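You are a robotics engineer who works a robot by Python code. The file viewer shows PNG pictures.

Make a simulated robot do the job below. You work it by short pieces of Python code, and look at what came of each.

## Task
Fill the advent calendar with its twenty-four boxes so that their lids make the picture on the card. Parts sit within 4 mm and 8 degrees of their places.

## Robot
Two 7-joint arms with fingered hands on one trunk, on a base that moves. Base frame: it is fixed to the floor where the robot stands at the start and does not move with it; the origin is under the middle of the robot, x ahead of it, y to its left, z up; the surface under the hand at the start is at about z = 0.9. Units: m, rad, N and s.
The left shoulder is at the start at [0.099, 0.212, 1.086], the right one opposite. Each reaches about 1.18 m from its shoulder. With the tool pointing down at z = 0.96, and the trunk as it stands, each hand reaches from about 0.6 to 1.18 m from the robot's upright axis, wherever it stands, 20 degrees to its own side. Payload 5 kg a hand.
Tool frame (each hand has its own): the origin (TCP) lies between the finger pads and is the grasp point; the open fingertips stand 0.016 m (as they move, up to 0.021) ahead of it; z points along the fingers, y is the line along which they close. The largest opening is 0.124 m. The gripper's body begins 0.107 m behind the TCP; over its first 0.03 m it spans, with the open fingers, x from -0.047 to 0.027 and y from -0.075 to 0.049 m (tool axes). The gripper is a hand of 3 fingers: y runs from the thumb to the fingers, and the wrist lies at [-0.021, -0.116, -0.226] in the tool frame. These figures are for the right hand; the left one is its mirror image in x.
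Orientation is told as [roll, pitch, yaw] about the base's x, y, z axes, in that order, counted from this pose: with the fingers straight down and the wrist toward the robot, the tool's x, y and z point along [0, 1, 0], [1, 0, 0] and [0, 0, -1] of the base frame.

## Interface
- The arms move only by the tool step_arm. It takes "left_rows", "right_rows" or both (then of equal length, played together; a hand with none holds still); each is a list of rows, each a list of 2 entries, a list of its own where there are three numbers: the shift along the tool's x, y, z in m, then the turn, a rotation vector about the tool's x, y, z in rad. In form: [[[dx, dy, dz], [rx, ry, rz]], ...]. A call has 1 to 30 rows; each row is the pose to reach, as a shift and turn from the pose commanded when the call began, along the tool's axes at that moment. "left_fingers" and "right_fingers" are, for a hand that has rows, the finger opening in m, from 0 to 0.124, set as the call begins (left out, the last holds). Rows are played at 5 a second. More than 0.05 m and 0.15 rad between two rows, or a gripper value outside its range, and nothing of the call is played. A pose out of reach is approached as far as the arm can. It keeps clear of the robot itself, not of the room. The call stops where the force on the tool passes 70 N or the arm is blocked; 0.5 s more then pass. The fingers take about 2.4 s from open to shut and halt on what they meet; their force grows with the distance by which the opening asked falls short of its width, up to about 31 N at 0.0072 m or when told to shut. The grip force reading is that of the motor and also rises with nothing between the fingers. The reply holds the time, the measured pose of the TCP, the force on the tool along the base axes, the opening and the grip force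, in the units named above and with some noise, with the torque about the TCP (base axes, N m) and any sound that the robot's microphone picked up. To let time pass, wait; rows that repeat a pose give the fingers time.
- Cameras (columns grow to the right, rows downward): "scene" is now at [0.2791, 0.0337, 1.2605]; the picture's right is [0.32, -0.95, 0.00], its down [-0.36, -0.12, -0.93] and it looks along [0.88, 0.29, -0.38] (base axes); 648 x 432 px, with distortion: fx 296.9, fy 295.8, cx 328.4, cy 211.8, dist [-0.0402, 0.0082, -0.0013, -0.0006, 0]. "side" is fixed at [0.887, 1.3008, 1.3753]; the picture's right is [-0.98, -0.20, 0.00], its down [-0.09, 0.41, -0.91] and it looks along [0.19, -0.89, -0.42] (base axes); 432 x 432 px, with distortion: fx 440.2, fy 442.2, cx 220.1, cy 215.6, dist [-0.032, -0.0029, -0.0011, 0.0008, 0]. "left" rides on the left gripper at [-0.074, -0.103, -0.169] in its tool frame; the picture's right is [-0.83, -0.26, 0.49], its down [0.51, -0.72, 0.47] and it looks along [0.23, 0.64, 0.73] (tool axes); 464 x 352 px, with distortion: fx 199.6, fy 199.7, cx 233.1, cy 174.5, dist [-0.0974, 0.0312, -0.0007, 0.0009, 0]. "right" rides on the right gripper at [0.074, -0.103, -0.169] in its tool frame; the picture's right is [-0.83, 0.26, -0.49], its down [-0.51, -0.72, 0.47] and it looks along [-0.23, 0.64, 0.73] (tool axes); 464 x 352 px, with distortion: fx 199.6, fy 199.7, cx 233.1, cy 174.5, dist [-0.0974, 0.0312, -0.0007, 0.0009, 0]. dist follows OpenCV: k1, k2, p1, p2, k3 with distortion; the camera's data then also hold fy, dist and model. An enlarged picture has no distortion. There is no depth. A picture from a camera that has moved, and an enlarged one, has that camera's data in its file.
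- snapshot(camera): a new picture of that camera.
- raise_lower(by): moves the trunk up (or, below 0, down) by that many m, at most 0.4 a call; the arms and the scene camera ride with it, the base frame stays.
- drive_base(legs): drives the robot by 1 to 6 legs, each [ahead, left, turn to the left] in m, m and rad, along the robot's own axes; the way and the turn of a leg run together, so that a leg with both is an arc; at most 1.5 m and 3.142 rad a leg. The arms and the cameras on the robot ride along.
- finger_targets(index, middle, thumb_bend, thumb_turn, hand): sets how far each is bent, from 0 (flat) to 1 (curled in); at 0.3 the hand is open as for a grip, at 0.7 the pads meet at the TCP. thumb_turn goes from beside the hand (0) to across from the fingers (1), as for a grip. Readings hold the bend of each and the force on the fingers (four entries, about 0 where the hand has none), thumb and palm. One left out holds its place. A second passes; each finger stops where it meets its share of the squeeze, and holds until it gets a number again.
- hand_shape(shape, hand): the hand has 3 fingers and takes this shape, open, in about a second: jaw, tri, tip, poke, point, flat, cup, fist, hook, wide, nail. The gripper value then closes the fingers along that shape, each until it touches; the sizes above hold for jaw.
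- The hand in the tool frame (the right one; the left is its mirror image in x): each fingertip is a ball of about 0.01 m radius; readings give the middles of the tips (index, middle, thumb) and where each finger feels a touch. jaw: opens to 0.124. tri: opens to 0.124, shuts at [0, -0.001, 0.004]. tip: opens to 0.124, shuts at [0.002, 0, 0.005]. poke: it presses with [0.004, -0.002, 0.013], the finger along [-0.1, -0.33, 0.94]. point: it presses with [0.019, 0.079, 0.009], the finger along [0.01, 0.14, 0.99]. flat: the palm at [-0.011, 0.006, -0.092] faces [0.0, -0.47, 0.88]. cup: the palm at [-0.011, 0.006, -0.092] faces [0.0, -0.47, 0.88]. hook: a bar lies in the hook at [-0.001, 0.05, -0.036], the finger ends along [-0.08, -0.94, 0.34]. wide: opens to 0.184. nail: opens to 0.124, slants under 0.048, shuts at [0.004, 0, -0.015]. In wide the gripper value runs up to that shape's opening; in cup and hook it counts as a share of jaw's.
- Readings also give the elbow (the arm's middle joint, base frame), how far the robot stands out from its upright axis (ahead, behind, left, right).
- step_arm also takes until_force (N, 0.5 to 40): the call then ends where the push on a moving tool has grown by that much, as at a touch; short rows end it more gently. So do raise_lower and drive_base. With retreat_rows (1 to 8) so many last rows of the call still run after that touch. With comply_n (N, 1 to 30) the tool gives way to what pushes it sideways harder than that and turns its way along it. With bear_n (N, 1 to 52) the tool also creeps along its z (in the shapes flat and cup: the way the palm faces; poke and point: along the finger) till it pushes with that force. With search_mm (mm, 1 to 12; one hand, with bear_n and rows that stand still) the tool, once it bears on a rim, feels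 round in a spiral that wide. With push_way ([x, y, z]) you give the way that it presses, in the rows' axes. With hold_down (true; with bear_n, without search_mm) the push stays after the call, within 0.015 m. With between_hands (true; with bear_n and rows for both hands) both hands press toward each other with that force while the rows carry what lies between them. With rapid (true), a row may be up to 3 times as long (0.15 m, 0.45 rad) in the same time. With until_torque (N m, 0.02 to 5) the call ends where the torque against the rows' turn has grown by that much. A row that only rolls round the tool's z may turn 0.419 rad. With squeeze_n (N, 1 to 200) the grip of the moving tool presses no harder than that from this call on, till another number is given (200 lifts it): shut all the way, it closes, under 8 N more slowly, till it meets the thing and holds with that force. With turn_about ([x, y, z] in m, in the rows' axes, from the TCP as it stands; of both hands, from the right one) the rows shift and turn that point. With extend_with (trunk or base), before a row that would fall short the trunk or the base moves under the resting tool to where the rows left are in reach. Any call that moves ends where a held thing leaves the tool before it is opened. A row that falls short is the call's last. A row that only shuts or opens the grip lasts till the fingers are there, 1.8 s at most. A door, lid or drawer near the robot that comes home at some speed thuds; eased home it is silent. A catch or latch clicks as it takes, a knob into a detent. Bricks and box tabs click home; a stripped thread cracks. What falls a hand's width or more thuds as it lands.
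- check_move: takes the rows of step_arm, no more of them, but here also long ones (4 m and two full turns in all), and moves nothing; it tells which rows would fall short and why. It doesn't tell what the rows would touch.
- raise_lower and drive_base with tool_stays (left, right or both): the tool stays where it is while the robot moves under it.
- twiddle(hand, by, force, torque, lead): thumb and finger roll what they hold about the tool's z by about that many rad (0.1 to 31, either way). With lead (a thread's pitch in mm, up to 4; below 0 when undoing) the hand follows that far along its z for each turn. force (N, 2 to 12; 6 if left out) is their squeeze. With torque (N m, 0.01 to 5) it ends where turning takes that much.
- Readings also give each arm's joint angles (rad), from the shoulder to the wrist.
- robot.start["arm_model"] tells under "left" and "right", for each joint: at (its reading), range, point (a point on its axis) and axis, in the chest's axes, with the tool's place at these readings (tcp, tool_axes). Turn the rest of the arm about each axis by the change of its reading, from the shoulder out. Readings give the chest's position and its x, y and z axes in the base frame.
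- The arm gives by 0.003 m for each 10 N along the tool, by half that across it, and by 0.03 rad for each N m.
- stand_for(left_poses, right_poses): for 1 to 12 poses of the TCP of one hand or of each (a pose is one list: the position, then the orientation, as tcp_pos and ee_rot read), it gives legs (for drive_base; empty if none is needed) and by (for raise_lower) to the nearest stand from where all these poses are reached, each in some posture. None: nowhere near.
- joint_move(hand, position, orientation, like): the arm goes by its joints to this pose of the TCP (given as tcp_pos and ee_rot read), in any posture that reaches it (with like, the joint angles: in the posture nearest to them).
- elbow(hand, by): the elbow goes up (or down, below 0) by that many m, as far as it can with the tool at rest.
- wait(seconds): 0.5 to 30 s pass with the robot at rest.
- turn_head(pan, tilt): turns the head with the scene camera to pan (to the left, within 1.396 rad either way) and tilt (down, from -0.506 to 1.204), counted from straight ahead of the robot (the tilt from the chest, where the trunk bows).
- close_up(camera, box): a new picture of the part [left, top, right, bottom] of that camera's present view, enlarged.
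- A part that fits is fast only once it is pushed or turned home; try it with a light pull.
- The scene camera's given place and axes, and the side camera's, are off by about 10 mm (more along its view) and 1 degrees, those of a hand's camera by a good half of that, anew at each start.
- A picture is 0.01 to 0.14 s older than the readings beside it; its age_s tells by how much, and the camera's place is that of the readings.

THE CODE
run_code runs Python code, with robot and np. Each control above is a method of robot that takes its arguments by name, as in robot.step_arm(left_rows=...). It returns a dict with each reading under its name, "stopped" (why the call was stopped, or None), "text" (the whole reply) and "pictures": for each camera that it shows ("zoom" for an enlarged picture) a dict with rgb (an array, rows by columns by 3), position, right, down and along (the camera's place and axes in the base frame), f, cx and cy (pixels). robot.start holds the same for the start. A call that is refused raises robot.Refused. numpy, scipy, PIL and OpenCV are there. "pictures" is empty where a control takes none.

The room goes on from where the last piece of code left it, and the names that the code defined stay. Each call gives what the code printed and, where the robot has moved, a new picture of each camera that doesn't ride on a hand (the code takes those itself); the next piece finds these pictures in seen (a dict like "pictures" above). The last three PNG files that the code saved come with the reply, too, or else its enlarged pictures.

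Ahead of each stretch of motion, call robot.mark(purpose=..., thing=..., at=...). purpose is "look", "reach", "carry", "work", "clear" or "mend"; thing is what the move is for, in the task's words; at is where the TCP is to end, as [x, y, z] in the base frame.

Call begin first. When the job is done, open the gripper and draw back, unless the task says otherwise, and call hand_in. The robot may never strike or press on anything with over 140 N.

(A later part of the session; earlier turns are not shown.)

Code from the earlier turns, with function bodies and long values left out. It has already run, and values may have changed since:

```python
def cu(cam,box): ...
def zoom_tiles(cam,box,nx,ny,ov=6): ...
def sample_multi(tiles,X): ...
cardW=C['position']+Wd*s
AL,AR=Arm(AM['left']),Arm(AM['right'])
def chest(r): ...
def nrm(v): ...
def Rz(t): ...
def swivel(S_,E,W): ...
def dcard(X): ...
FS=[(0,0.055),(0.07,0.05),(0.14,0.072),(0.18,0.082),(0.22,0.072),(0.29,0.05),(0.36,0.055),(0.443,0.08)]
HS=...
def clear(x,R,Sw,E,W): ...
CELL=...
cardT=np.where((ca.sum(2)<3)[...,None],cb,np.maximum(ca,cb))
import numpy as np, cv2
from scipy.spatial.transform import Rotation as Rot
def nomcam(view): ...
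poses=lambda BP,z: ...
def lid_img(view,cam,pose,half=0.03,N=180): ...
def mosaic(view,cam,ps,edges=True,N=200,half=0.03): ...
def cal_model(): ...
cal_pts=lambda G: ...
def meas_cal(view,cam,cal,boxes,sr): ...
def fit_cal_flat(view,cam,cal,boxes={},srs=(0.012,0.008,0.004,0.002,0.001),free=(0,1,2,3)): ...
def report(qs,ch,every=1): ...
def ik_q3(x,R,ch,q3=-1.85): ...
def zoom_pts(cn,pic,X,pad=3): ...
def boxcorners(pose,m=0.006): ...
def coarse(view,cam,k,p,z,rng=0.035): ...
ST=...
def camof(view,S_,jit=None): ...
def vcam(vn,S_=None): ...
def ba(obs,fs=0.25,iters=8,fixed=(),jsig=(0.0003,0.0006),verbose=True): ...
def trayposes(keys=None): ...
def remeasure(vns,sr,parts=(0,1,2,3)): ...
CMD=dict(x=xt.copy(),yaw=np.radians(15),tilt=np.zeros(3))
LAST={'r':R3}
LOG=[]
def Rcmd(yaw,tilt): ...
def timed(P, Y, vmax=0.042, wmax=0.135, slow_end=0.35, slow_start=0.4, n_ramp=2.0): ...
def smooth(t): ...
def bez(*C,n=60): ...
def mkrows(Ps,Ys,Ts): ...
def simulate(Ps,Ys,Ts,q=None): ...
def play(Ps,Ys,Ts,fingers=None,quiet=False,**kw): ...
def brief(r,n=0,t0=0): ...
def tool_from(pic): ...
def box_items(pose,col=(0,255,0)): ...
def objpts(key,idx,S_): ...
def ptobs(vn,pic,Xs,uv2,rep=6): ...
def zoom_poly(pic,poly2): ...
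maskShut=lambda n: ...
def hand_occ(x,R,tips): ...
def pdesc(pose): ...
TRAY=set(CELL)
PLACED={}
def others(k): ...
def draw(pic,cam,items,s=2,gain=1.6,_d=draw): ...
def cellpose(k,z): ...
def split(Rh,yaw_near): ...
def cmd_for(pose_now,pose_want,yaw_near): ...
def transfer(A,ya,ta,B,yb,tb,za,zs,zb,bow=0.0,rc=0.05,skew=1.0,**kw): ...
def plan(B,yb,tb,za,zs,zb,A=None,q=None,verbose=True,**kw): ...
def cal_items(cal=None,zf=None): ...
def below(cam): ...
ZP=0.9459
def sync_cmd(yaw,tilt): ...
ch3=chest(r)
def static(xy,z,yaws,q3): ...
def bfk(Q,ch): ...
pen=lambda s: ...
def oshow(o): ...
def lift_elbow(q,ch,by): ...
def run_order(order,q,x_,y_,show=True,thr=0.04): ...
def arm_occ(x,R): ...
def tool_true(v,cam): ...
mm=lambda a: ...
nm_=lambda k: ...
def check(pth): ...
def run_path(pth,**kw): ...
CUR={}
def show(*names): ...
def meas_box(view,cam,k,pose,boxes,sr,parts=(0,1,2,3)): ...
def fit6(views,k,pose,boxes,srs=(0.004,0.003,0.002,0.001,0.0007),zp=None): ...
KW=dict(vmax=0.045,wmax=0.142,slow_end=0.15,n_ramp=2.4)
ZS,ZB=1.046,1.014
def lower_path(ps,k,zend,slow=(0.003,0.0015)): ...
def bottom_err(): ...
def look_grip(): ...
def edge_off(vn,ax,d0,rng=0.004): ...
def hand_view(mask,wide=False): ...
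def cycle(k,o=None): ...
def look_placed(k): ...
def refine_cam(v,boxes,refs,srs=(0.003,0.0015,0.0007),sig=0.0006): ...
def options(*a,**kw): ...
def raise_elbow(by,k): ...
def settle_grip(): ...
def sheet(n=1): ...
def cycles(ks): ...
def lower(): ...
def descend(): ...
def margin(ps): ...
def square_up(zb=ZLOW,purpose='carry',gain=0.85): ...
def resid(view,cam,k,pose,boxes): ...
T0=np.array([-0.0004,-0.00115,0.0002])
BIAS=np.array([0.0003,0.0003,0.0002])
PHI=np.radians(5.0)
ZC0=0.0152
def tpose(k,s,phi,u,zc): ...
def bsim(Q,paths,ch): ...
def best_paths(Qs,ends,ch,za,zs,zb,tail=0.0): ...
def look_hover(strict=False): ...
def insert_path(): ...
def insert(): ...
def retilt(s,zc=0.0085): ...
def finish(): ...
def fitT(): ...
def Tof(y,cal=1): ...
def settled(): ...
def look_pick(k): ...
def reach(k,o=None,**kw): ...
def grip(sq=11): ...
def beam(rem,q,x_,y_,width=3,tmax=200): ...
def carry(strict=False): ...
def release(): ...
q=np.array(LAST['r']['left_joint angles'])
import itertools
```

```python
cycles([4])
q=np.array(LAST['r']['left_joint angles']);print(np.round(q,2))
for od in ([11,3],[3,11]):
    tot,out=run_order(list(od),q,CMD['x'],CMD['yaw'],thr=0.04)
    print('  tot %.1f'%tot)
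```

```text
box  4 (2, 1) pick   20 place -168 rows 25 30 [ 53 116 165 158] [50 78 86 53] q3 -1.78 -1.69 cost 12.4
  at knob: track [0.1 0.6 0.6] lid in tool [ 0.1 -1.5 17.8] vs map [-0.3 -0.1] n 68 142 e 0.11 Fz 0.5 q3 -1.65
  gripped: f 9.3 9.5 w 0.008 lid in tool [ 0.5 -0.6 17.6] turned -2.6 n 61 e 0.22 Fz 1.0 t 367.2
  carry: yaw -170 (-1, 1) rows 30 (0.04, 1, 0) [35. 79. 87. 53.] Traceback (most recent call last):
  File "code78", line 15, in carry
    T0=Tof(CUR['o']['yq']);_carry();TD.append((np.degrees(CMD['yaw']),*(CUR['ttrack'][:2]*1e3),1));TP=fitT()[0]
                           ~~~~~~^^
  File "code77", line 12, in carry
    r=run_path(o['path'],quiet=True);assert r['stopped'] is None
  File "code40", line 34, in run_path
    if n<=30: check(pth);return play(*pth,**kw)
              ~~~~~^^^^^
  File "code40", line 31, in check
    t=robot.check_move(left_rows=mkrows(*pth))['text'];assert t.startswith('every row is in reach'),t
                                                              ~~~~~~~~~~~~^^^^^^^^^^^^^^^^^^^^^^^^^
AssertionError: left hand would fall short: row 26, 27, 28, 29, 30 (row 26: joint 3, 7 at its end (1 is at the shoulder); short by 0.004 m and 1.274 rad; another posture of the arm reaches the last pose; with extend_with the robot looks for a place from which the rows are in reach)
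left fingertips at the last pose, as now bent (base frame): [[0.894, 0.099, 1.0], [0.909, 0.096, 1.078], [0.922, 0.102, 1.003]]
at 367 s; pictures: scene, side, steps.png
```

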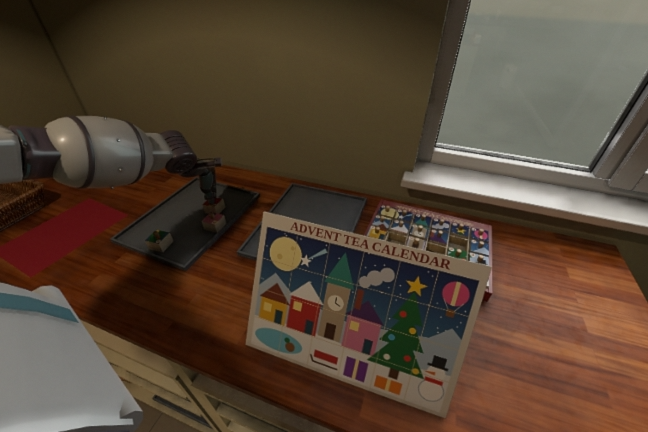

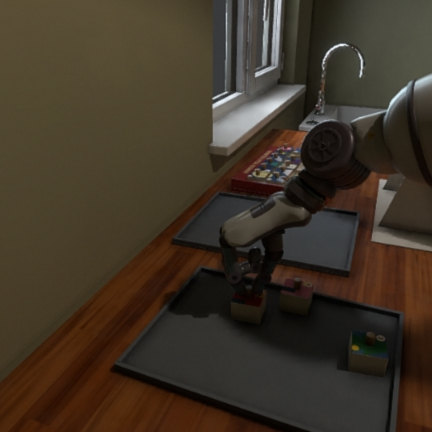

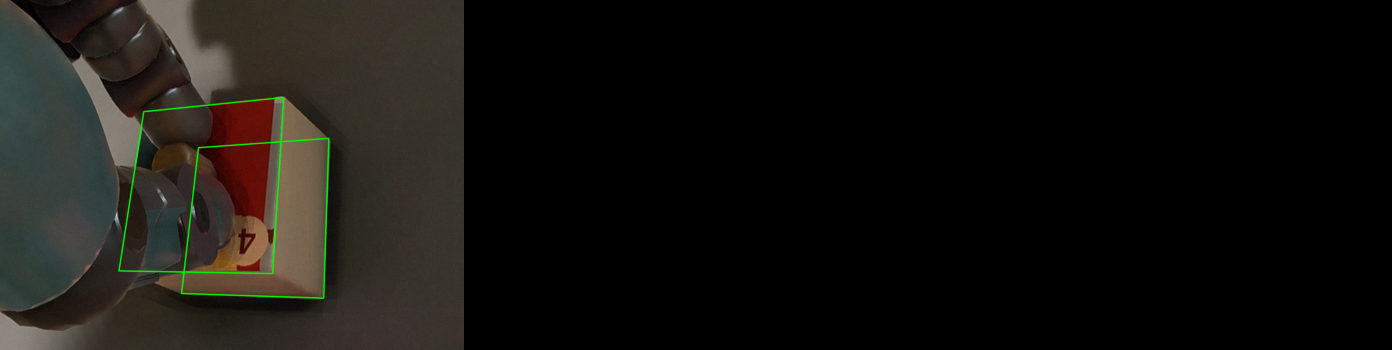

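```python
def mkrows(Ps,Ys,Ts):
    Rc_=Rcmd(CMD['yaw'],CMD['tilt']);rows=[];prev=np.zeros(3)
    for p,y,t in zip(Ps,Ys,Ts):
        v=Rot.from_matrix(Rc_.T@Rcmd(y,t)).as_rotvec();n=np.linalg.norm(v)
        if n>1e-6:
            w=v*(n-2*np.pi)/n
            if np.linalg.norm(w-prev)<np.linalg.norm(v-prev): v=w
        prev=v;rows.append([(Rc_.T@(p-CMD['x'])).tolist(),v.tolist()])
    return rows
def carry_opts(q):
    k=CUR['k'];r=LAST['r'];Rc_=Rcmd(CMD['yaw'],CMD['tilt'])
    ps=(CMD['x']+Rc_@(CUR['inhand'][0]+BIAS),Rc_@CUR['inhand'][1]);SS=[(1,1),(1,-1),(-1,1),(-1,-1)];ends=[]
    for s in SS:
        B,yb,tb=cmd_for(ps,tpose(k,s,PHI,-0.0016,ZC0),CUR['o']['yq']);ends.append((CMD['x'],CMD['yaw'],CMD['tilt'],B-T0,yb,tb))
    os_=best_paths([q]*4,ends,chest(r),1.002,ZS+0.002,ZB+0.003,tail=0.042)
    j=int(np.argmin([o['cost']-5*min(o['O'].min(),0.08) for o in os_]));return os_[j],SS[j]
q=np.array(LAST['r']['left_joint angles'])
for by in (0,0.04,0.06,0.08,0.1):
    q_=lift_elbow(q,ch3,by) if by else q
    o,s=carry_opts(q_);print(by,np.round(q_,2),s,len(o['path'][0]),o['var'],(o['O']*1e3).round(),np.round(o['q'],2))
    if by==0: print(robot.check_move(left_rows=mkrows(*o['path']))['text'][:200])
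```

```text
0 [ 1.38  1.59 -1.65  1.48  1.   -0.73  1.07] (-1, 1) 30 (0.04, 1, 0) [35. 79. 87. 53.] [ 1.5   0.57 -1.57  0.88  2.03 -1.74 -2.19]
every row is in reach
left fingertips at the last pose, as now bent (base frame): [[0.894, 0.099, 1.0], [0.909, 0.096, 1.078], [0.922, 0.102, 1.003]]
0.04 [-0.12  1.67 -0.27  1.48  1.05 -0.63  1.16] (-1, 1) 30 (0, 1, 0) [125.  79.  87. -44.] [-1.37  2.66  0.89  0.88  2.56 -1.55 -2.36]
0.06 [-0.24  1.73 -0.23  1.48  1.07 -0.58  1.22] (-1, 1) 30 (0, 1, 0) [125.  79.  87. -44.] [-1.37  2.66  0.89  0.88  2.56 -1.55 -2.36]
0.08 [-0.31  1.79 -0.23  1.48  1.08 -0.52  1.27] (-1, 1) 30 (0, 1, 0) [125.  79.  87. -44.] [-1.37  2.66  0.88  0.88  2.56 -1.55 -2.36]
0.1 [-0.36  1.85 -0.24  1.48  1.09 -0.46  1.34] (-1, 1) 30 (0, 1, 0.05) [128.  79.  87. -43.] [-1.37  2.66  0.86  0.88  2.58 -1.54 -2.37]
at 367 s; pictures: scene, side
```

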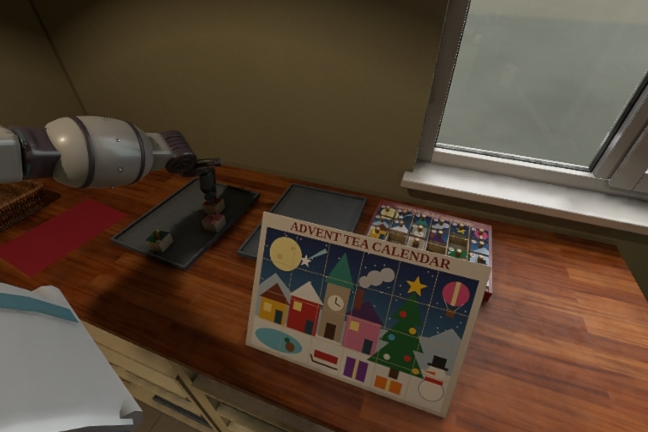

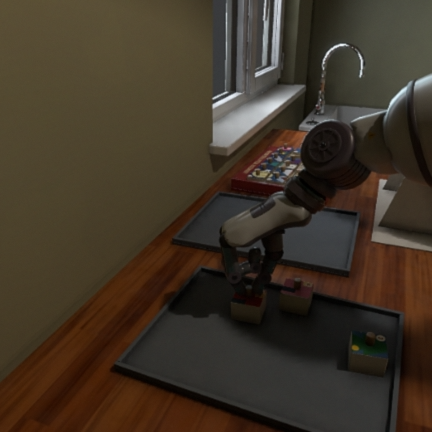

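```python
o,s=carry_opts(q)
qs,oo=simulate(*o['path'])
for i in range(0,30,2): print(i,np.round(o['path'][0][i],3),round(np.degrees(o['path'][1][i])),np.round(qs[i],2),(oo[i,:3]*1e3).round(),oo[i,-1].round())
print(np.round(qs[-1],2),(oo[-1,:3]*1e3).round())
for (q0,Ps,Ys,Ts,r) in LOG[-70:]:
    if len(Ps)>=14:
        qs_,o_=simulate(Ps,Ys,Ts,q=q0);qa=np.array(r['left_joint angles']);x,R,P,A=AL.fk(qa,chest(r));ca=clear(x,R,P[1],P[3],P[5])
        print(len(Ps),np.round(Ps[-1][:2],2),'q2 %.2f q3 sim %.2f real %.2f'%(qa[1],qs_[-1][2],qa[2]),'card sim %.0f real %.0f'%(o_[-1,0]*1e3,ca[0]*1e3),'sw %.0f %.0f'%(o_[-1,-1],np.degrees(swivel(P[1],P[3],P[5]))))
```

```text
0 [0.968 0.694 0.972] 20 [ 1.39  1.6  -1.63  1.49  1.01 -0.75  1.06] [258. 209. 934.] 108.0
2 [0.967 0.689 1.025] 18 [ 1.44  1.64 -1.57  1.54  1.07 -0.83  0.94] [264. 209. 926.] 103.0
4 [0.953 0.646 1.048] 3 [ 1.46  1.67 -1.55  1.61  1.19 -0.78  0.65] [226. 213. 896.] 101.0
6 [0.938 0.598 1.048] -13 [ 1.46  1.67 -1.55  1.66  1.35 -0.72  0.34] [190. 219. 855.] 101.0
8 [0.925 0.549 1.048] -29 [ 1.47  1.65 -1.54  1.68  1.54 -0.7  -0.  ] [163. 227. 832.] 100.0
10 [0.913 0.5   1.048] -45 [ 1.48  1.61 -1.54  1.69  1.72 -0.73 -0.34] [144. 236. 827.] 99.0
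12 [0.904 0.451 1.048] -61 [ 1.49  1.54 -1.54  1.67  1.87 -0.8  -0.64] [132. 245. 841.] 98.0
14 [0.898 0.401 1.048] -77 [ 1.5   1.46 -1.53  1.64  1.98 -0.9  -0.91] [126. 251. 873.] 96.0
16 [0.894 0.35  1.048] -93 [ 1.5   1.36 -1.51  1.59  2.06 -1.02 -1.13] [130. 239. 804.] 95.0
18 [0.893 0.3   1.048] -108 [ 1.51  1.24 -1.5   1.52  2.1  -1.16 -1.34] [129. 203. 760.] 93.0
20 [0.894 0.25  1.048] -124 [ 1.52  1.11 -1.49  1.43  2.12 -1.31 -1.54] [119. 167. 702.] 91.0
22 [0.897 0.2   1.048] -140 [ 1.54  0.97 -1.49  1.32  2.12 -1.46 -1.74] [119. 132. 552.] 90.0
24 [0.902 0.151 1.048] -156 [ 1.56  0.83 -1.5   1.2   2.11 -1.6  -1.94] [105. 103. 408.] 89.0
26 [0.905 0.113 1.041] -167 [ 1.56  0.71 -1.51  1.09  2.08 -1.69 -2.1 ] [ 76.  83. 313.] 89.0
28 [0.907 0.099 1.012] -170 [ 1.54  0.66 -1.52  1.03  2.06 -1.69 -2.17] [ 58.  78. 312.] 89.0
[ 1.53  0.66 -1.52  1.02  2.06 -1.69 -2.18] [ 55.  78. 318.]
19 [0.95 0.03] q2 0.81 q3 sim -1.91 real -1.90 card sim 115 real 115 sw 106 105
14 [0.95 0.03] q2 0.80 q3 sim -1.84 real -1.81 card sim 92 real 90 sw 103 102
17 [0.85 0.47] q2 1.24 q3 sim -1.70 real -1.68 card sim 143 real 143 sw 103 103
27 [0.98 0.14] q2 0.90 q3 sim -1.79 real -1.80 card sim 88 real 89 sw 100 100
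15 [0.98 0.14] q2 0.86 q3 sim -1.86 real -1.83 card sim 58 real 57 sw 103 102
17 [1.   0.63] q2 1.46 q3 sim -1.88 real -1.89 card sim 276 real 275 sw 111 111
18 [0.92 0.15] q2 0.79 q3 sim -1.81 real -1.77 card sim 94 real 90 sw 100 99
16 [0.92 0.15] q2 0.76 q3 sim -1.84 real -1.84 card sim 54 real 54 sw 101 101
20 [0.88 0.77] q2 1.70 q3 sim -2.15 real -2.13 card sim 376 real 375 sw 110 110
23 [0.9  0.04] q2 0.63 q3 sim -1.71 real -1.74 card sim 84 real 88 sw 96 97
15 [0.9  0.04] q2 0.59 q3 sim -1.82 real -1.81 card sim 51 real 51 sw 100 99
24 [0.9  0.85] q2 1.79 q3 sim -2.32 real -2.33 card sim 404 real 404 sw 102 101
24 [0.96 0.08] q2 0.57 q3 sim -1.90 real -1.90 card sim 119 real 118 sw 105 105
15 [0.96 0.08] q2 0.49 q3 sim -1.93 real -1.93 card sim 96 real 95 sw 108 107
23 [0.98 0.83] q2 1.51 q3 sim -2.27 real -2.07 card sim 348 real 347 sw 123 119
26 [ 0.94 -0.02] q2 0.38 q3 sim -1.79 real -1.74 card sim 92 real 84 sw 100 98
15 [ 0.94 -0.03] q2 0.27 q3 sim -1.80 real -1.80 card sim 59 real 60 sw 100 100
14 [0.82 0.3 ] q2 0.94 q3 sim -2.20 real -2.20 card sim 36 real 37 sw 113 113
17 [ 0.86 -0.12] q2 0.46 q3 sim -2.06 real -2.07 card sim 94 real 95 sw 113 114
15 [ 0.86 -0.13] q2 0.39 q3 sim -2.13 real -2.12 card sim 57 real 56 sw 116 116
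26 [0.99 0.75] q2 1.21 q3 sim -2.25 real -2.11 card sim 230 real 228 sw 122 118
28 [1.02 0.07] q2 0.81 q3 sim -2.03 real -1.99 card sim 129 real 125 sw 111 109
15 [1.02 0.07] q2 0.81 q3 sim -1.86 real -1.86 card sim 97 real 98 sw 105 105
15 [0.93 0.46] q2 1.50 q3 sim -2.11 real -2.05 card sim 112 real 110 sw 108 107
17 [0.86 0.11] q2 0.72 q3 sim -1.89 real -1.93 card sim 77 real 80 sw 103 105
15 [0.85 0.1 ] q2 0.66 q3 sim -1.99 real -1.98 card sim 44 real 44 sw 107 107
21 [1.06 0.7 ] q2 1.26 q3 sim -1.94 real -1.75 card sim 261 real 265 sw 119 112
27 [ 0.81 -0.11] q2 0.63 q3 sim -1.95 real -1.92 card sim 66 real 64 sw 106 104
15 [ 0.81 -0.11] q2 0.57 q3 sim -1.96 real -1.95 card sim 28 real 29 sw 106 105
16 [0.91 0.28] q2 1.27 q3 sim -2.10 real -2.12 card sim 48 real 47 sw 108 108
16 [0.85 0.05] q2 0.61 q3 sim -1.94 real -1.94 card sim 85 real 85 sw 106 106
16 [0.84 0.05] q2 0.56 q3 sim -2.02 real -2.01 card sim 43 real 43 sw 109 109
14 [0.92 0.37] q2 1.35 q3 sim -2.24 real -2.13 card sim 58 real 56 sw 110 107
18 [ 0.87 -0.07] q2 0.67 q3 sim -1.92 real -1.90 card sim 114 real 112 sw 106 105
15 [ 0.87 -0.07] q2 0.67 q3 sim -1.83 real -1.84 card sim 83 real 86 sw 102 103
24 [0.8 0.7] q2 1.51 q3 sim -1.81 real -1.68 card sim 289 real 289 sw 111 110
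26 [ 0.92 -0.14] q2 0.48 q3 sim -1.71 real -1.68 card sim 83 real 76 sw 96 94
15 [ 0.92 -0.14] q2 0.52 q3 sim -1.70 real -1.70 card sim 47 real 46 sw 94 94
25 [0.97 0.69] q2 1.59 q3 sim -1.78 real -1.65 card sim 254 real 255 sw 109 109
at 367 s; pictures: none, as the robot has not moved
```

```python
look_grip();carry(False)
qa=np.array(LAST['r']['left_joint angles']);print(np.round(qa,2))
qs_,o_=simulate([CMD['x']-[0,0,d] for d in (0,0.02,0.042)],[CMD['yaw']]*3,[CMD['tilt'],CMD['tilt'],CMD['tilt']*0]);print((o_[:,:3]*1e3).round())
sheet(1)
```

```text
  gripped: f 9.3 9.5 w 0.008 lid in tool [ 0.5 -0.5 17.6] turned -2.6 n 59 e 0.22 Fz 1.0 t 367.2
  carry: yaw -170 (-1, 1) rows 30 (0.04, 1, 0) [35. 79. 87. 53.] q3 -1.51
  hover: off [0.5 1.4 0.5] [ 0.7 -1.2 -0.9] slip(tool) [-0.1 -0.6 -1.2] [ 1.2 -0.4  1.5] n 84 183 e 0.07 | grid 175 1052 0.09 track [-1.2 -1.5 -0.7] f 9.9
[ 1.52  0.66 -1.51  1.03  2.05 -1.7  -2.17]
[[ 52.  78. 313.]
 [ 43.  78. 330.]
 [ 33.  64. 259.]]
at 374 s; pictures: scene, side, steps.png
```

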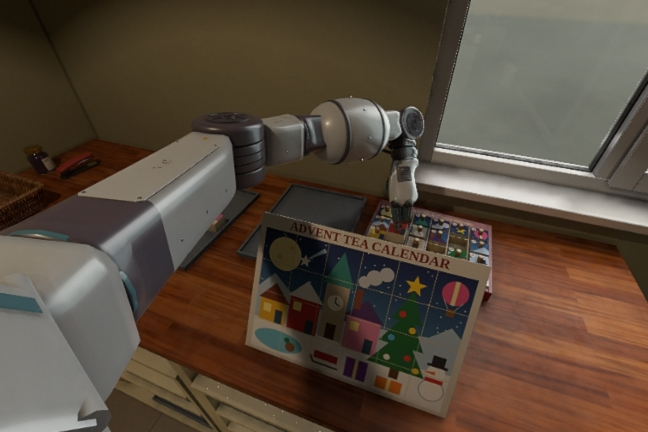

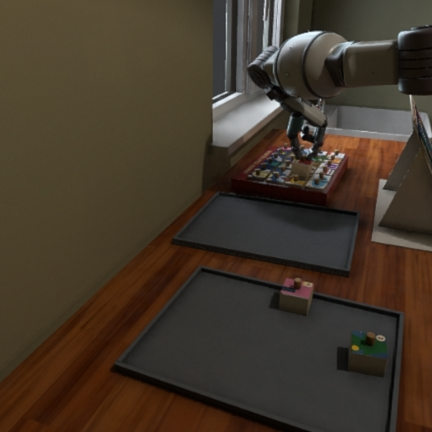

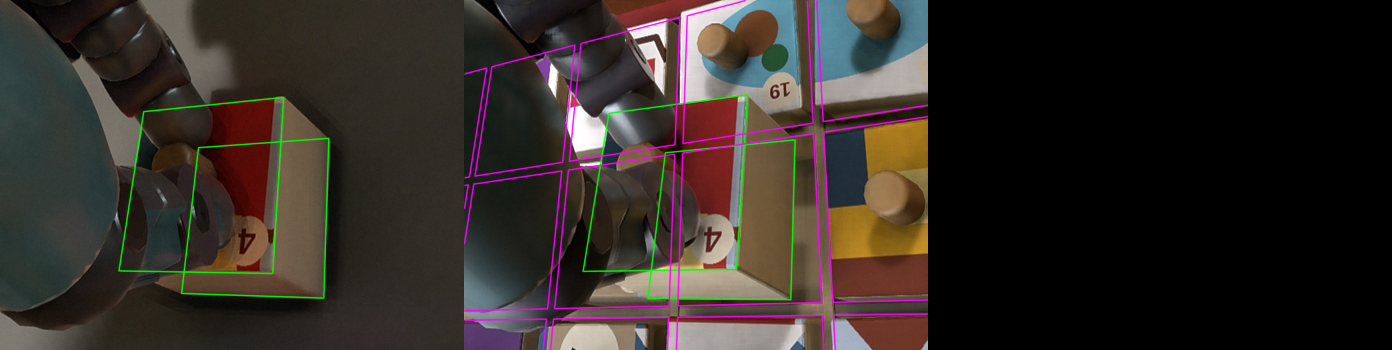

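```python
r=LAST['r']; print(r['left_elbow'] if 'left_elbow' in r else [k for k in r if 'elbow' in k]); print(FS); print(np.round(cardW,3))
x,R,P,A=AL.fk(qa,chest(r));E,W,Sw=P[3],P[5],P[1];f=nrm(E-W)
print('E',np.round(E,3),'W',np.round(W,3),'len',np.linalg.norm(E-W))
for d,rr in FS: print(d,rr,np.round(W+f*d,3),round((dcard(W+f*d)-rr)*1e3))
for t in (0,0.2,0.4): print('up',t,round((dcard(E+(Sw-E)*t)-0.06)*1e3))
a=robot.close_up(camera='side',box=[332,10,432,130]);b=robot.close_up(camera='scene',box=[170,90,400,260])
```

```text
[0.6959, 0.4207, 1.2938]
[(0, 0.055), (0.07, 0.05), (0.14, 0.072), (0.18, 0.082), (0.22, 0.072), (0.29, 0.05), (0.36, 0.055), (0.443, 0.08)]
[[ 0.683  0.392  1.168]
 [ 0.615 -0.033  1.166]
 [ 0.529  0.417  0.903]
 [ 0.462 -0.008  0.901]]
E [0.693 0.423 1.296] W [1.013 0.123 1.234] len 0.44298142882966995
0 0.055 [1.013 0.123 1.234] 320
0.07 0.05 [0.963 0.171 1.244] 271
0.14 0.072 [0.912 0.218 1.254] 196
0.18 0.082 [0.883 0.245 1.259] 157
0.22 0.072 [0.854 0.272 1.265] 140
0.29 0.05 [0.803 0.319 1.275] 119
0.36 0.055 [0.753 0.367 1.285] 83
0.443 0.08 [0.693 0.423 1.296] 53
up 0 73
up 0.2 108
up 0.4 178
at 374 s; pictures: 1129_zoom.png, 1130_zoom.png
```

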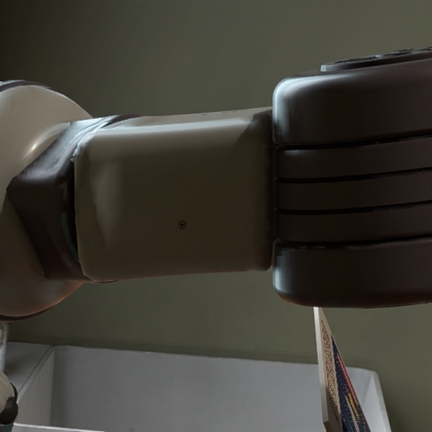

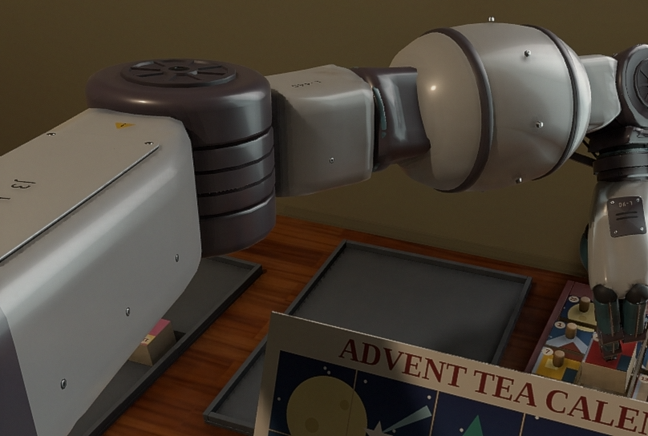

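```python
finish();sheet(1)
q=np.array(LAST['r']['left_joint angles']);print(np.round(q,2))
for od in ([11,3],[3,11]):
    tot,out=run_order(list(od),q,CMD['x'],CMD['yaw'],thr=0.04)
    print('  tot %.1f'%tot)
```

```text
inserted: short by 0.4 F [-0.2, 0.8, -0.2] [] released: w 0.024 f 0.1 t 379.1
  placed: off [0.1 0.1] yaw 1.9 n 34 70 e 0.05 | dz 0.4 | grid 140 983 0.10 track [-0.2 -1.6  0.6]
[ 1.49  0.54 -1.55  0.81  2.05 -1.78 -2.2 ]
E0.05 box 11 (2, 3) pick -130 place   48 rows 19 29 [95 76 90 69] [ 65 177  92  55] q3 -2.07 -1.89 cost 12.4
      box  3 (1, 4) pick -120 place   53 rows 28 29 [ 57 178 116  58] [ 73 127 117  59] q3 -2.27 -1.90 cost 11.6
  tot 24.0
E0.05 box  3 (1, 4) pick -120 place   53 rows 22 29 [95 76 90 68] [ 73 127 117  52] q3 -2.15 -1.84 cost 13.3
      box 11 (2, 3) pick   10 place -172 rows 23 29 [ 54 128 119  57] [61 82 66 61] q3 -2.06 -1.82 cost 10.7
  tot 24.0
at 379 s; pictures: scene, side, steps.png
```

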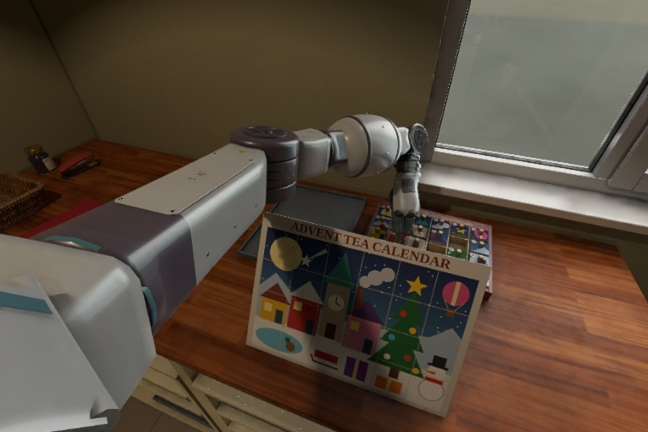

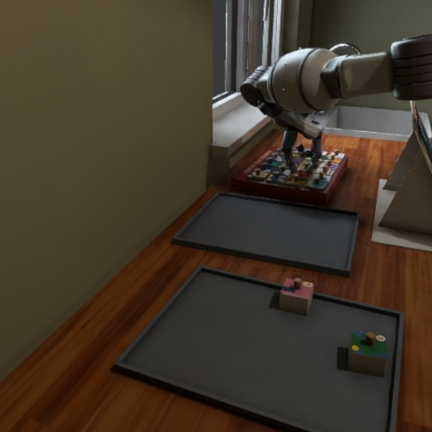

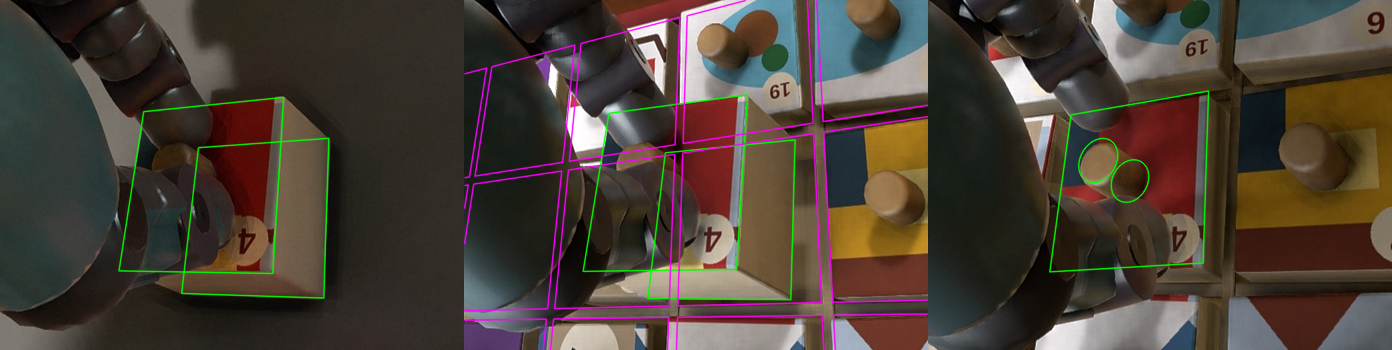

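```python
q2_=lift_elbow(q,ch3,0.05);print(np.round(q2_,2));assert np.minimum(q2_-AL.rng[:,0],AL.rng[:,1]-q2_).min()>0.15
raise_elbow(0.05,11)
q=np.array(LAST['r']['left_joint angles']);print(np.round(q,2))
o=options(11,q,CMD['x'],CMD['yaw'],ch3,CMD['tilt'])[0];oshow(o)
assert min(o['a']['O'][0],o['b']['O'][0])>0.045 and min(o['a']['O'].min(),o['b']['O'].min())>0.04
cycles([11])
```

```text
[ 1.64  0.51 -1.96  0.81  2.37 -1.66 -2.29]
rows 0 dt 1.2 stop None tcp [0.9084, 0.0949, 0.9633] [0.008, -0.043, -2.937] F [-0.8, 0.5, 1.4] w 0.0221 0.1 q [ 1.64  0.52 -1.95  0.81  2.36 -1.66 -2.28] sw 111 card 0.081 wall 0.054
  cmd shift [0.1 0.6 0.3] [0.4 0.4 0.5] [0.0, 0.0, 0.0, 0.0, 1.7, 0.0]
[ 1.64  0.52 -1.95  0.81  2.36 -1.66 -2.28]
box 11 (2, 3) pick -130 place   48 rows 19 29 [87 68 82 66] [ 64 177  92  53] q3 -2.05 -1.87 cost 9.7
box 11 (2, 3) pick -130 place   48 rows 19 29 [87 67 78 65] [ 63 177  90  55] q3 -2.05 -1.88 cost 9.7
  at knob: track [0.  0.1 0.3] lid in tool [-0.9 -0.7 17.5] vs map [-0.2  0. ] n 55 148 e 0.08 Fz 0.5 q3 -2.05
  gripped: f 9.5 9.7 w 0.0072 lid in tool [-1.1  0.2 17.3] turned -3.1 n 79 e 0.11 Fz 0.2 t 386.1
  carry: yaw 47 (1, 1) rows 28 (0, 1, 0) [ 68. 169.  92.  66.] q3 -1.89
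  hover: off [-0.3 -1.5  1.1] [-0.6  0.  -1.2] slip(tool) [ 0.8 -0.4  0.2] [ 0.7 -0.2  1.1] n 61 167 e 0.04 | grid 234 1448 0.10 track [-1.1 -1.9  1.3] f 9.6
  inserted: short by 0.1 F [0.1, -0.2, 0.9] [] released: w 0.024 f 0.1 t 397.4
  placed: off [-0.8 -0.5] yaw 0.5 n 21 67 e 0.04 | dz 0.2 | grid 194 1236 0.13 track [-2.2 -1.2 -0.4]
at 397 s; pictures: scene, side, steps.png
```

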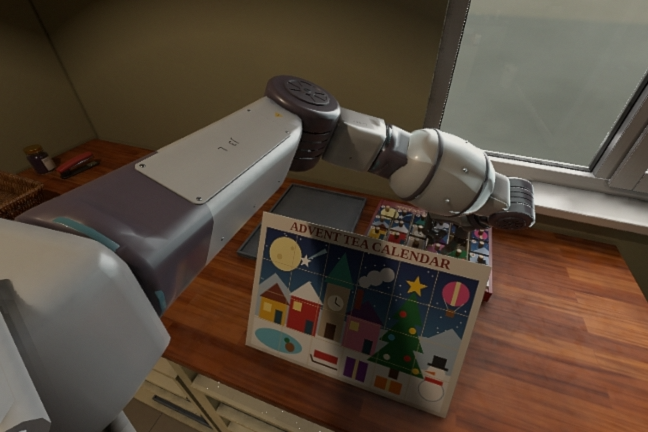

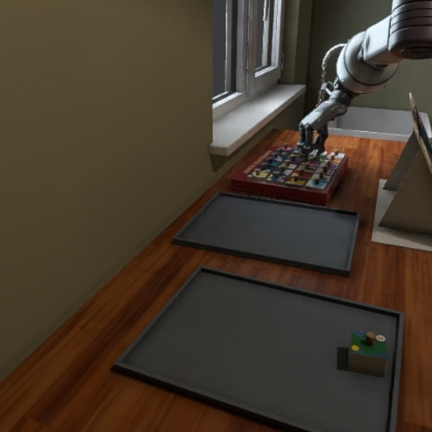

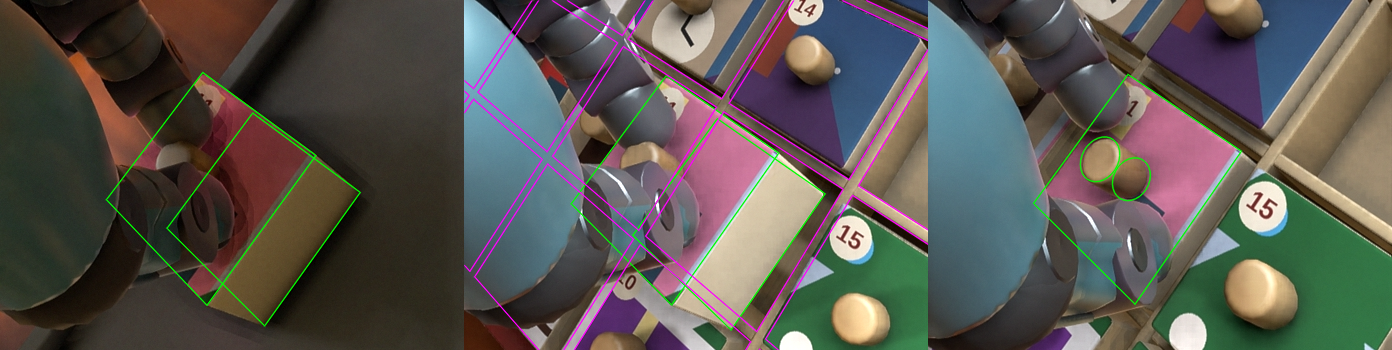

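```python
q=np.array(LAST['r']['left_joint angles']);print(np.round(q,2))
o=options(3,q,CMD['x'],CMD['yaw'],ch3,CMD['tilt'])[0];oshow(o)
assert min(o['a']['O'][0],o['b']['O'][0])>0.04 and min(o['a']['O'].min(),o['b']['O'].min())>0.035
cycles([3])
```

```text
[ 1.7   0.42 -1.95  1.4   1.13 -1.66  2.36]
box  3 (1, 4) pick -120 place   53 rows 28 29 [ 72 178 116  51] [ 73 127 117  57] q3 -2.31 -1.93 cost 11.7
box  3 (1, 4) pick -120 place   53 rows 28 29 [ 72 178 116  50] [ 73 127 115  56] q3 -2.32 -1.93 cost 11.8
  at knob: track [-0.7 -0.2 -1.3] lid in tool [-0.5 -1.2 15.9] vs map [-0.4 -0.1] n 46 32 e 0.08 Fz 0.2 q3 -2.23
  gripped: f 10.3 10.5 w 0.006 lid in tool [-0.9 -2.9 16.6] turned -0.5 n 79 e 0.14 Fz 0.4 t 405.6
  carry: yaw 49 (-1, 1) rows 28 (0, 1, 0) [ 55. 125. 119.  60.] q3 -1.78
  hover: off [-0.5  0.1 -3.2] [-1.3  1.7 -1.7] slip(tool) [1.5 0.1 1.8] [2.4 0.5 1.5] n 75 190 e 0.14 | grid 157 1063 0.11 track [-1.3 -1.  -1.3] f 9.8
  inserted: short by -0.1 F [0.1, 0.1, -0.4] [] released: w 0.0244 f 0.1 t 416.7
  placed: off [-0.6 -0.6] yaw 1.7 n 30 103 e 0.13 | dz 0.1 | grid 136 959 0.10 track [-1.9 -1.  -0.3]
at 417 s; pictures: scene, side, steps.png
```

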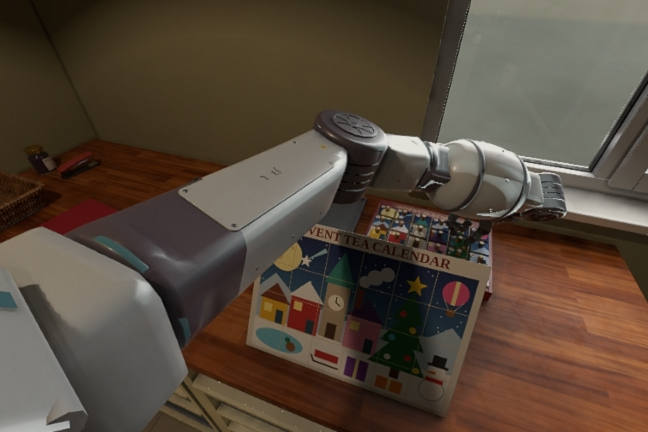

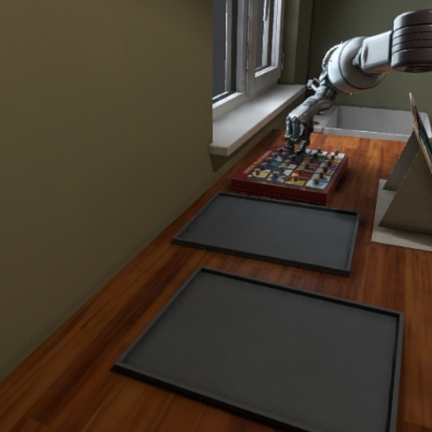

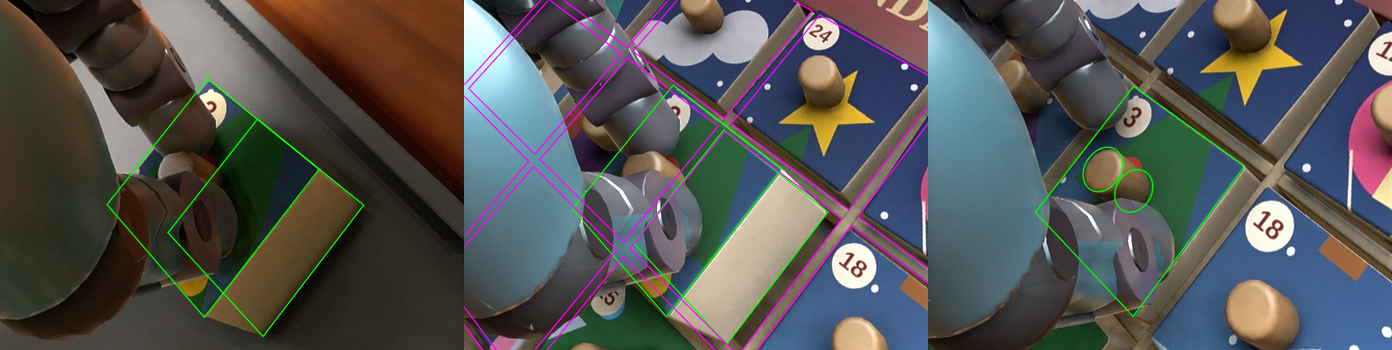

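```python
print(len(PLACED),TRAY,KW,HS)
p=robot.snapshot(camera='left')['pictures']['left']
from PIL import Image
Image.fromarray(p['rgb']).resize((928,704)).save('l.png')
```

```text
24 set() {'vmax': 0.045, 'wmax': 0.142, 'slow_end': 0.15, 'n_ramp': 2.4} [([-0.074, -0.103, -0.18], 0.025), ([0.01, -0.06, -0.15], 0.04), ([0.01, -0.01, -0.11], 0.04), ([0.0, 0.035, -0.065], 0.028), ([0, -0.045, -0.075], 0.022)]
at 417 s; pictures: l.png
```

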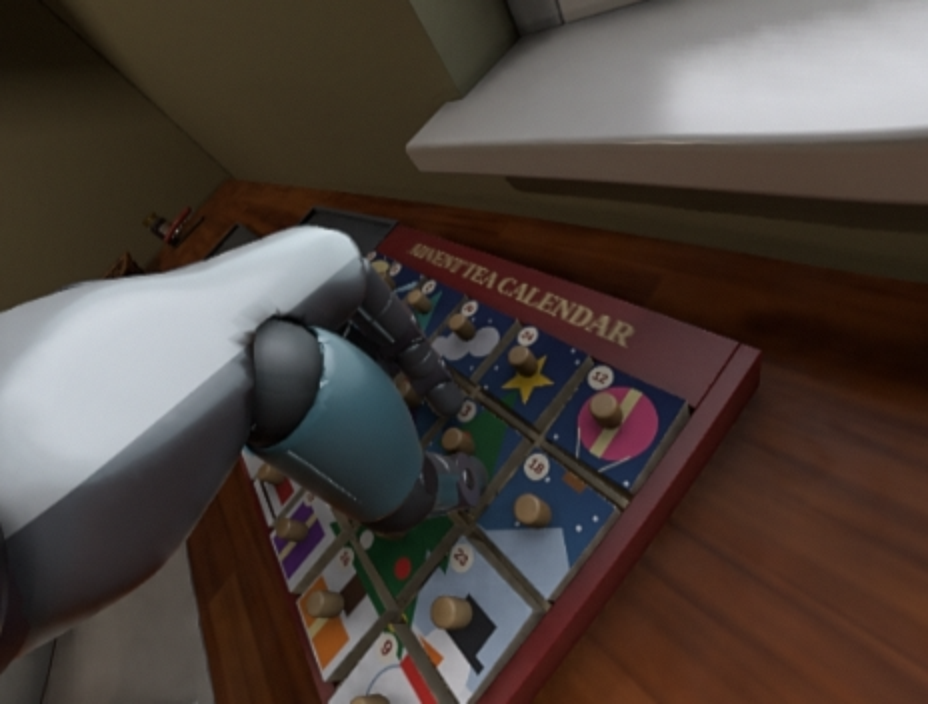

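```python
cx,cy,cz,cyaw=ST['cal'];cc=np.array([cellpose(k,ZP)[0] for k in CELL]);c0=cc.mean(0)
crn=np.array([c0+Rz(cyaw)@[a*0.115,b*0.172,0] for a in (-1,0,1) for b in (-1,0,1)])
def uv(x,yaw,X):
    R=Rcmd(yaw,np.zeros(3));o=x+R@[-0.074,-0.103,-0.169];M=np.array([[-0.83,-0.26,0.49],[0.51,-0.72,0.47],[0.23,0.64,0.73]])@R.T
    d=(X-o)@M.T;a=d[:,:2]/d[:,2:];r2=(a**2).sum(1,keepdims=True);return a*(1-0.0974*r2+0.0312*r2**2)*199.6+[233.1,174.5]
res=[]
for yaw in np.radians([-20,0,10,20,30]):
  for x_ in (0.84,0.88,0.92,0.96):
    for y_ in (0.14,0.18,0.22,0.26):
      for z_ in (1.12,1.16,1.2):
        B=np.array([x_,y_,z_]);u=uv(B,yaw,crn);m=min(u[:,0].min()-255,464-u[:,0].max(),u[:,1].min(),352-u[:,1].max())
        if m>6: res.append((m,yaw,B))
print(len(res))
def retreat(B,yaw):
    A=CMD['x'];P=np.r_[np.linspace(A,A+[0,0,0.035],8)[:-1],bez(A+[0,0,0.035],A+[0,0,0.15],B+[0,-0.08,0],B)]
    s=np.r_[0,np.cumsum(np.linalg.norm(np.diff(P,axis=0),axis=1))];w=smooth(np.clip((s-0.04)/(s[-1]-0.04),0,1));Y=CMD['yaw']+(yaw-CMD['yaw'])*w
    Ps,Ys,u=timed(P,Y);Ts=CMD['tilt'][None]*(1-smooth(np.clip((u-0.15)/0.85,0,1)))[:,None];return Ps,Ys,Ts
out=[]
for m,yaw,B in res:
    pth=retreat(B,yaw);qs,oo=simulate(*pth);out.append((m,np.degrees(yaw),B,len(pth[0]),(oo[:,:3].min(0)*1e3).round(),(oo[-1,:3]*1e3).round()))
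for o in sorted(out,key=lambda o:-o[0])[:14]: print('%.0f %.0f'%o[:2],*o[2:])
```

```text
0
at 417 s; pictures: none, as the robot has not moved
```

```python
res=[]
for yaw in np.radians([-40,-20,0,10,20,30,45]):
  for x_ in (0.76,0.80,0.84,0.88,0.92,0.96):
    for y_ in (0.10,0.14,0.18,0.22,0.26,0.3):
      for z_ in (1.16,1.2,1.24,1.28):
        B=np.array([x_,y_,z_]);u=uv(B,yaw,crn);m=min(u[:,0].min()-250,464-u[:,0].max(),u[:,1].min(),352-u[:,1].max())
        res.append((m,yaw,B))
for z_ in (1.16,1.2,1.24,1.28):
    for m,yaw,B in sorted([r_ for r_ in res if r_[2][2]==z_],key=lambda o:-o[0])[:5]:
        pth=retreat(B,yaw);qs,oo=simulate(*pth);print('%.0f %.0f'%(m,np.degrees(yaw)),B,len(pth[0]),(oo[:,:3].min(0)*1e3).round(),(oo[-1,:3]*1e3).round())
```

```text
9 -40 [0.92 0.3  1.16] 18 [ 73. 112. 245.] [179. 196. 695.]
6 -20 [0.8  0.3  1.16] 16 [ 73. 112. 224.] [ 87. 310. 296.]
2 10 [0.76 0.14 1.16] 13 [ 72. 112. 205.] [ 78. 325. 291.]
1 -40 [0.92 0.26 1.16] 18 [ 73. 112. 247.] [168. 189. 693.]
0 -40 [0.96 0.22 1.16] 17 [ 73. 112. 250.] [168. 144. 766.]
15 -40 [0.92 0.3  1.2 ] 18 [ 73. 112. 244.] [202. 196. 701.]
12 -20 [0.8 0.3 1.2] 16 [ 73. 112. 221.] [116. 310. 303.]
9 10 [0.76 0.14 1.2 ] 13 [ 73. 112. 198.] [109. 325. 298.]
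9 -40 [0.96 0.22 1.2 ] 18 [ 73. 112. 249.] [192. 144. 810.]
8 -40 [0.92 0.26 1.2 ] 18 [ 73. 112. 246.] [192. 189. 700.]
20 -40 [0.92 0.3  1.24] 18 [ 73. 112. 242.] [225. 196. 715.]
17 -20 [0.8  0.3  1.24] 17 [ 73. 112. 219.] [149. 310. 318.]
16 -40 [0.96 0.22 1.24] 18 [ 73. 112. 248.] [218. 144. 840.]
15 10 [0.76 0.14 1.24] 14 [ 73. 112. 192.] [144. 325. 278.]
14 -40 [0.92 0.26 1.24] 18 [ 73. 112. 244.] [217. 189. 713.]
25 -40 [0.92 0.3  1.28] 18 [ 73. 112. 241.] [249. 196. 736.]
23 -40 [0.96 0.22 1.28] 18 [ 73. 112. 246.] [244. 144. 861.]
21 -20 [0.8  0.3  1.28] 17 [ 73. 112. 216.] [184. 310. 341.]
19 10 [0.76 0.14 1.28] 14 [ 73. 112. 183.] [180. 325. 239.]
19 -40 [0.96 0.26 1.28] 18 [ 73. 112. 244.] [247. 150. 855.]
at 417 s; pictures: none, as the robot has not moved
```

```python
B=np.array([0.92,0.30,1.20]);pth=retreat(B,np.radians(-40));print(np.round(pth[0][:5]-CMD['x'],3))
robot.mark(purpose='clear',thing='filled advent calendar',at=B.tolist())
r=run_path(pth,fingers=0.08);print(r['text'][-300:])
p=robot.snapshot(camera='left')['pictures']['left'];Image.fromarray(p['rgb']).resize((928,704)).save('l.png')
```

```text
[[ 0.     0.     0.013]
 [-0.     0.     0.036]
 [-0.     0.008  0.068]
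 [-0.001  0.033  0.101]
 [-0.002  0.062  0.125]]
rows 18 dt 4.1 stop None tcp [0.9196, 0.2999, 1.2007] [-0.002, -0.005, -0.695] F [0.0, 0.7, 0.0] w 0.0783 0.0 q [ 1.97  1.37 -1.76  1.81  1.48 -0.99  0.26] sw 90 card 0.201 wall 0.196
.967]
trunk travel left (down, up): [-0.556, 0.007]
robot x, y, heading: [0.1203, 0.1766, -0.464]
stands out: [0.731, 0.26, 0.752, 0.679]
chest position: [0.1105, 0.1815, 1.376]
chest axes: [[0.8847, -0.4429, -0.1453], [0.4477, 0.8942, -0.0001], [0.13, -0.065, 0.9894]]
head pan, tilt: [0.649, 0.681]
at 421 s; pictures: scene, side, l.png
```

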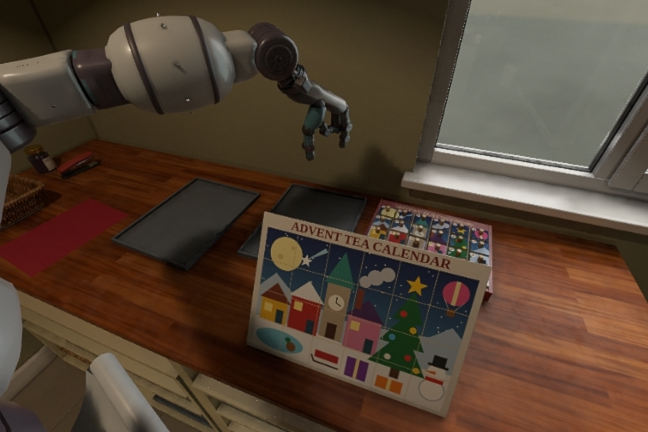

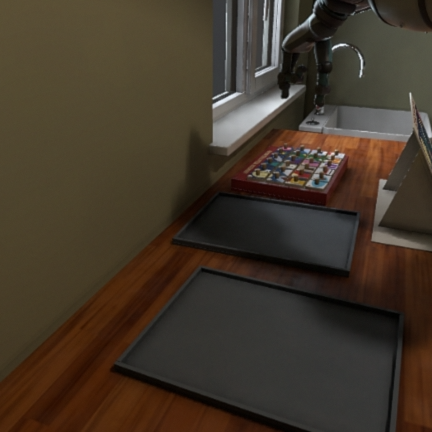

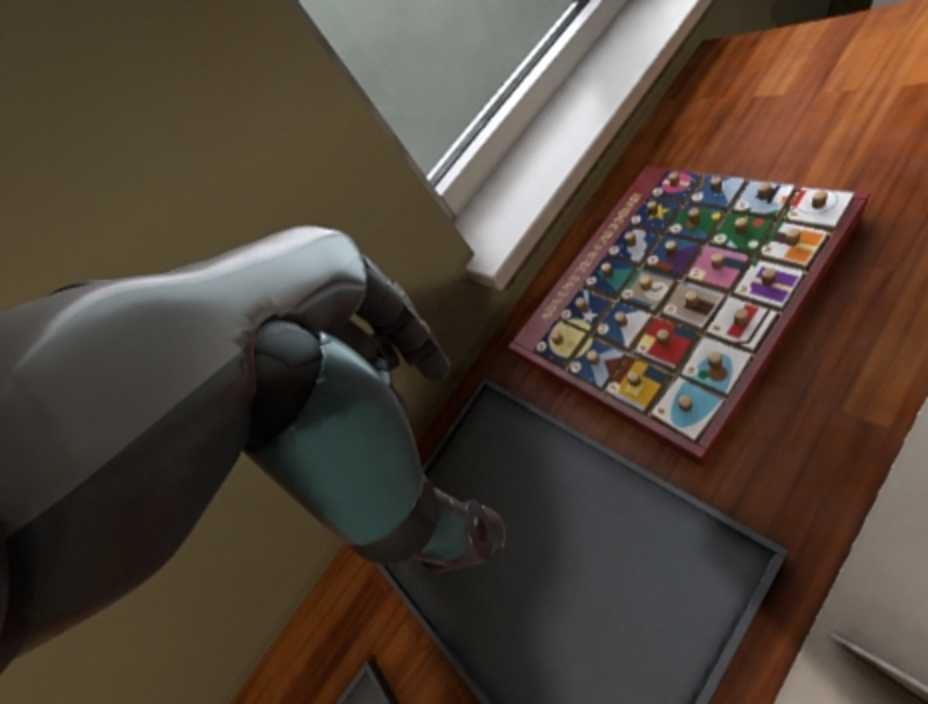

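```python
tl=zoom_tiles('left',[250,78,440,232],3,3,ov=5)
zs=zoom_tiles('side',[226,135,354,204],2,1)
res_=0.0003;a=np.arange(0.125,-0.125,-res_);b=np.arange(0.18,-0.18,-res_);Bb,Aa=np.meshgrid(b,a)
X=np.stack([Aa,Bb,0*Aa],-1)@Rz(cyaw).T+c0
im=np.clip(sample_multi(tl,X)*1.4,0,255).astype(np.uint8);Image.fromarray(im).save('lids.png')
Image.fromarray(np.clip(cardT,0,255).astype(np.uint8)).save('card.png')
z=cu('side',[226,135,354,204]);Image.fromarray(z['rgb']).resize((z['rgb'].shape[1]*2,z['rgb'].shape[0]*2)).save('sidez.png')
```

```text
at 421 s; pictures: lids.png, card.png, sidez.png
```

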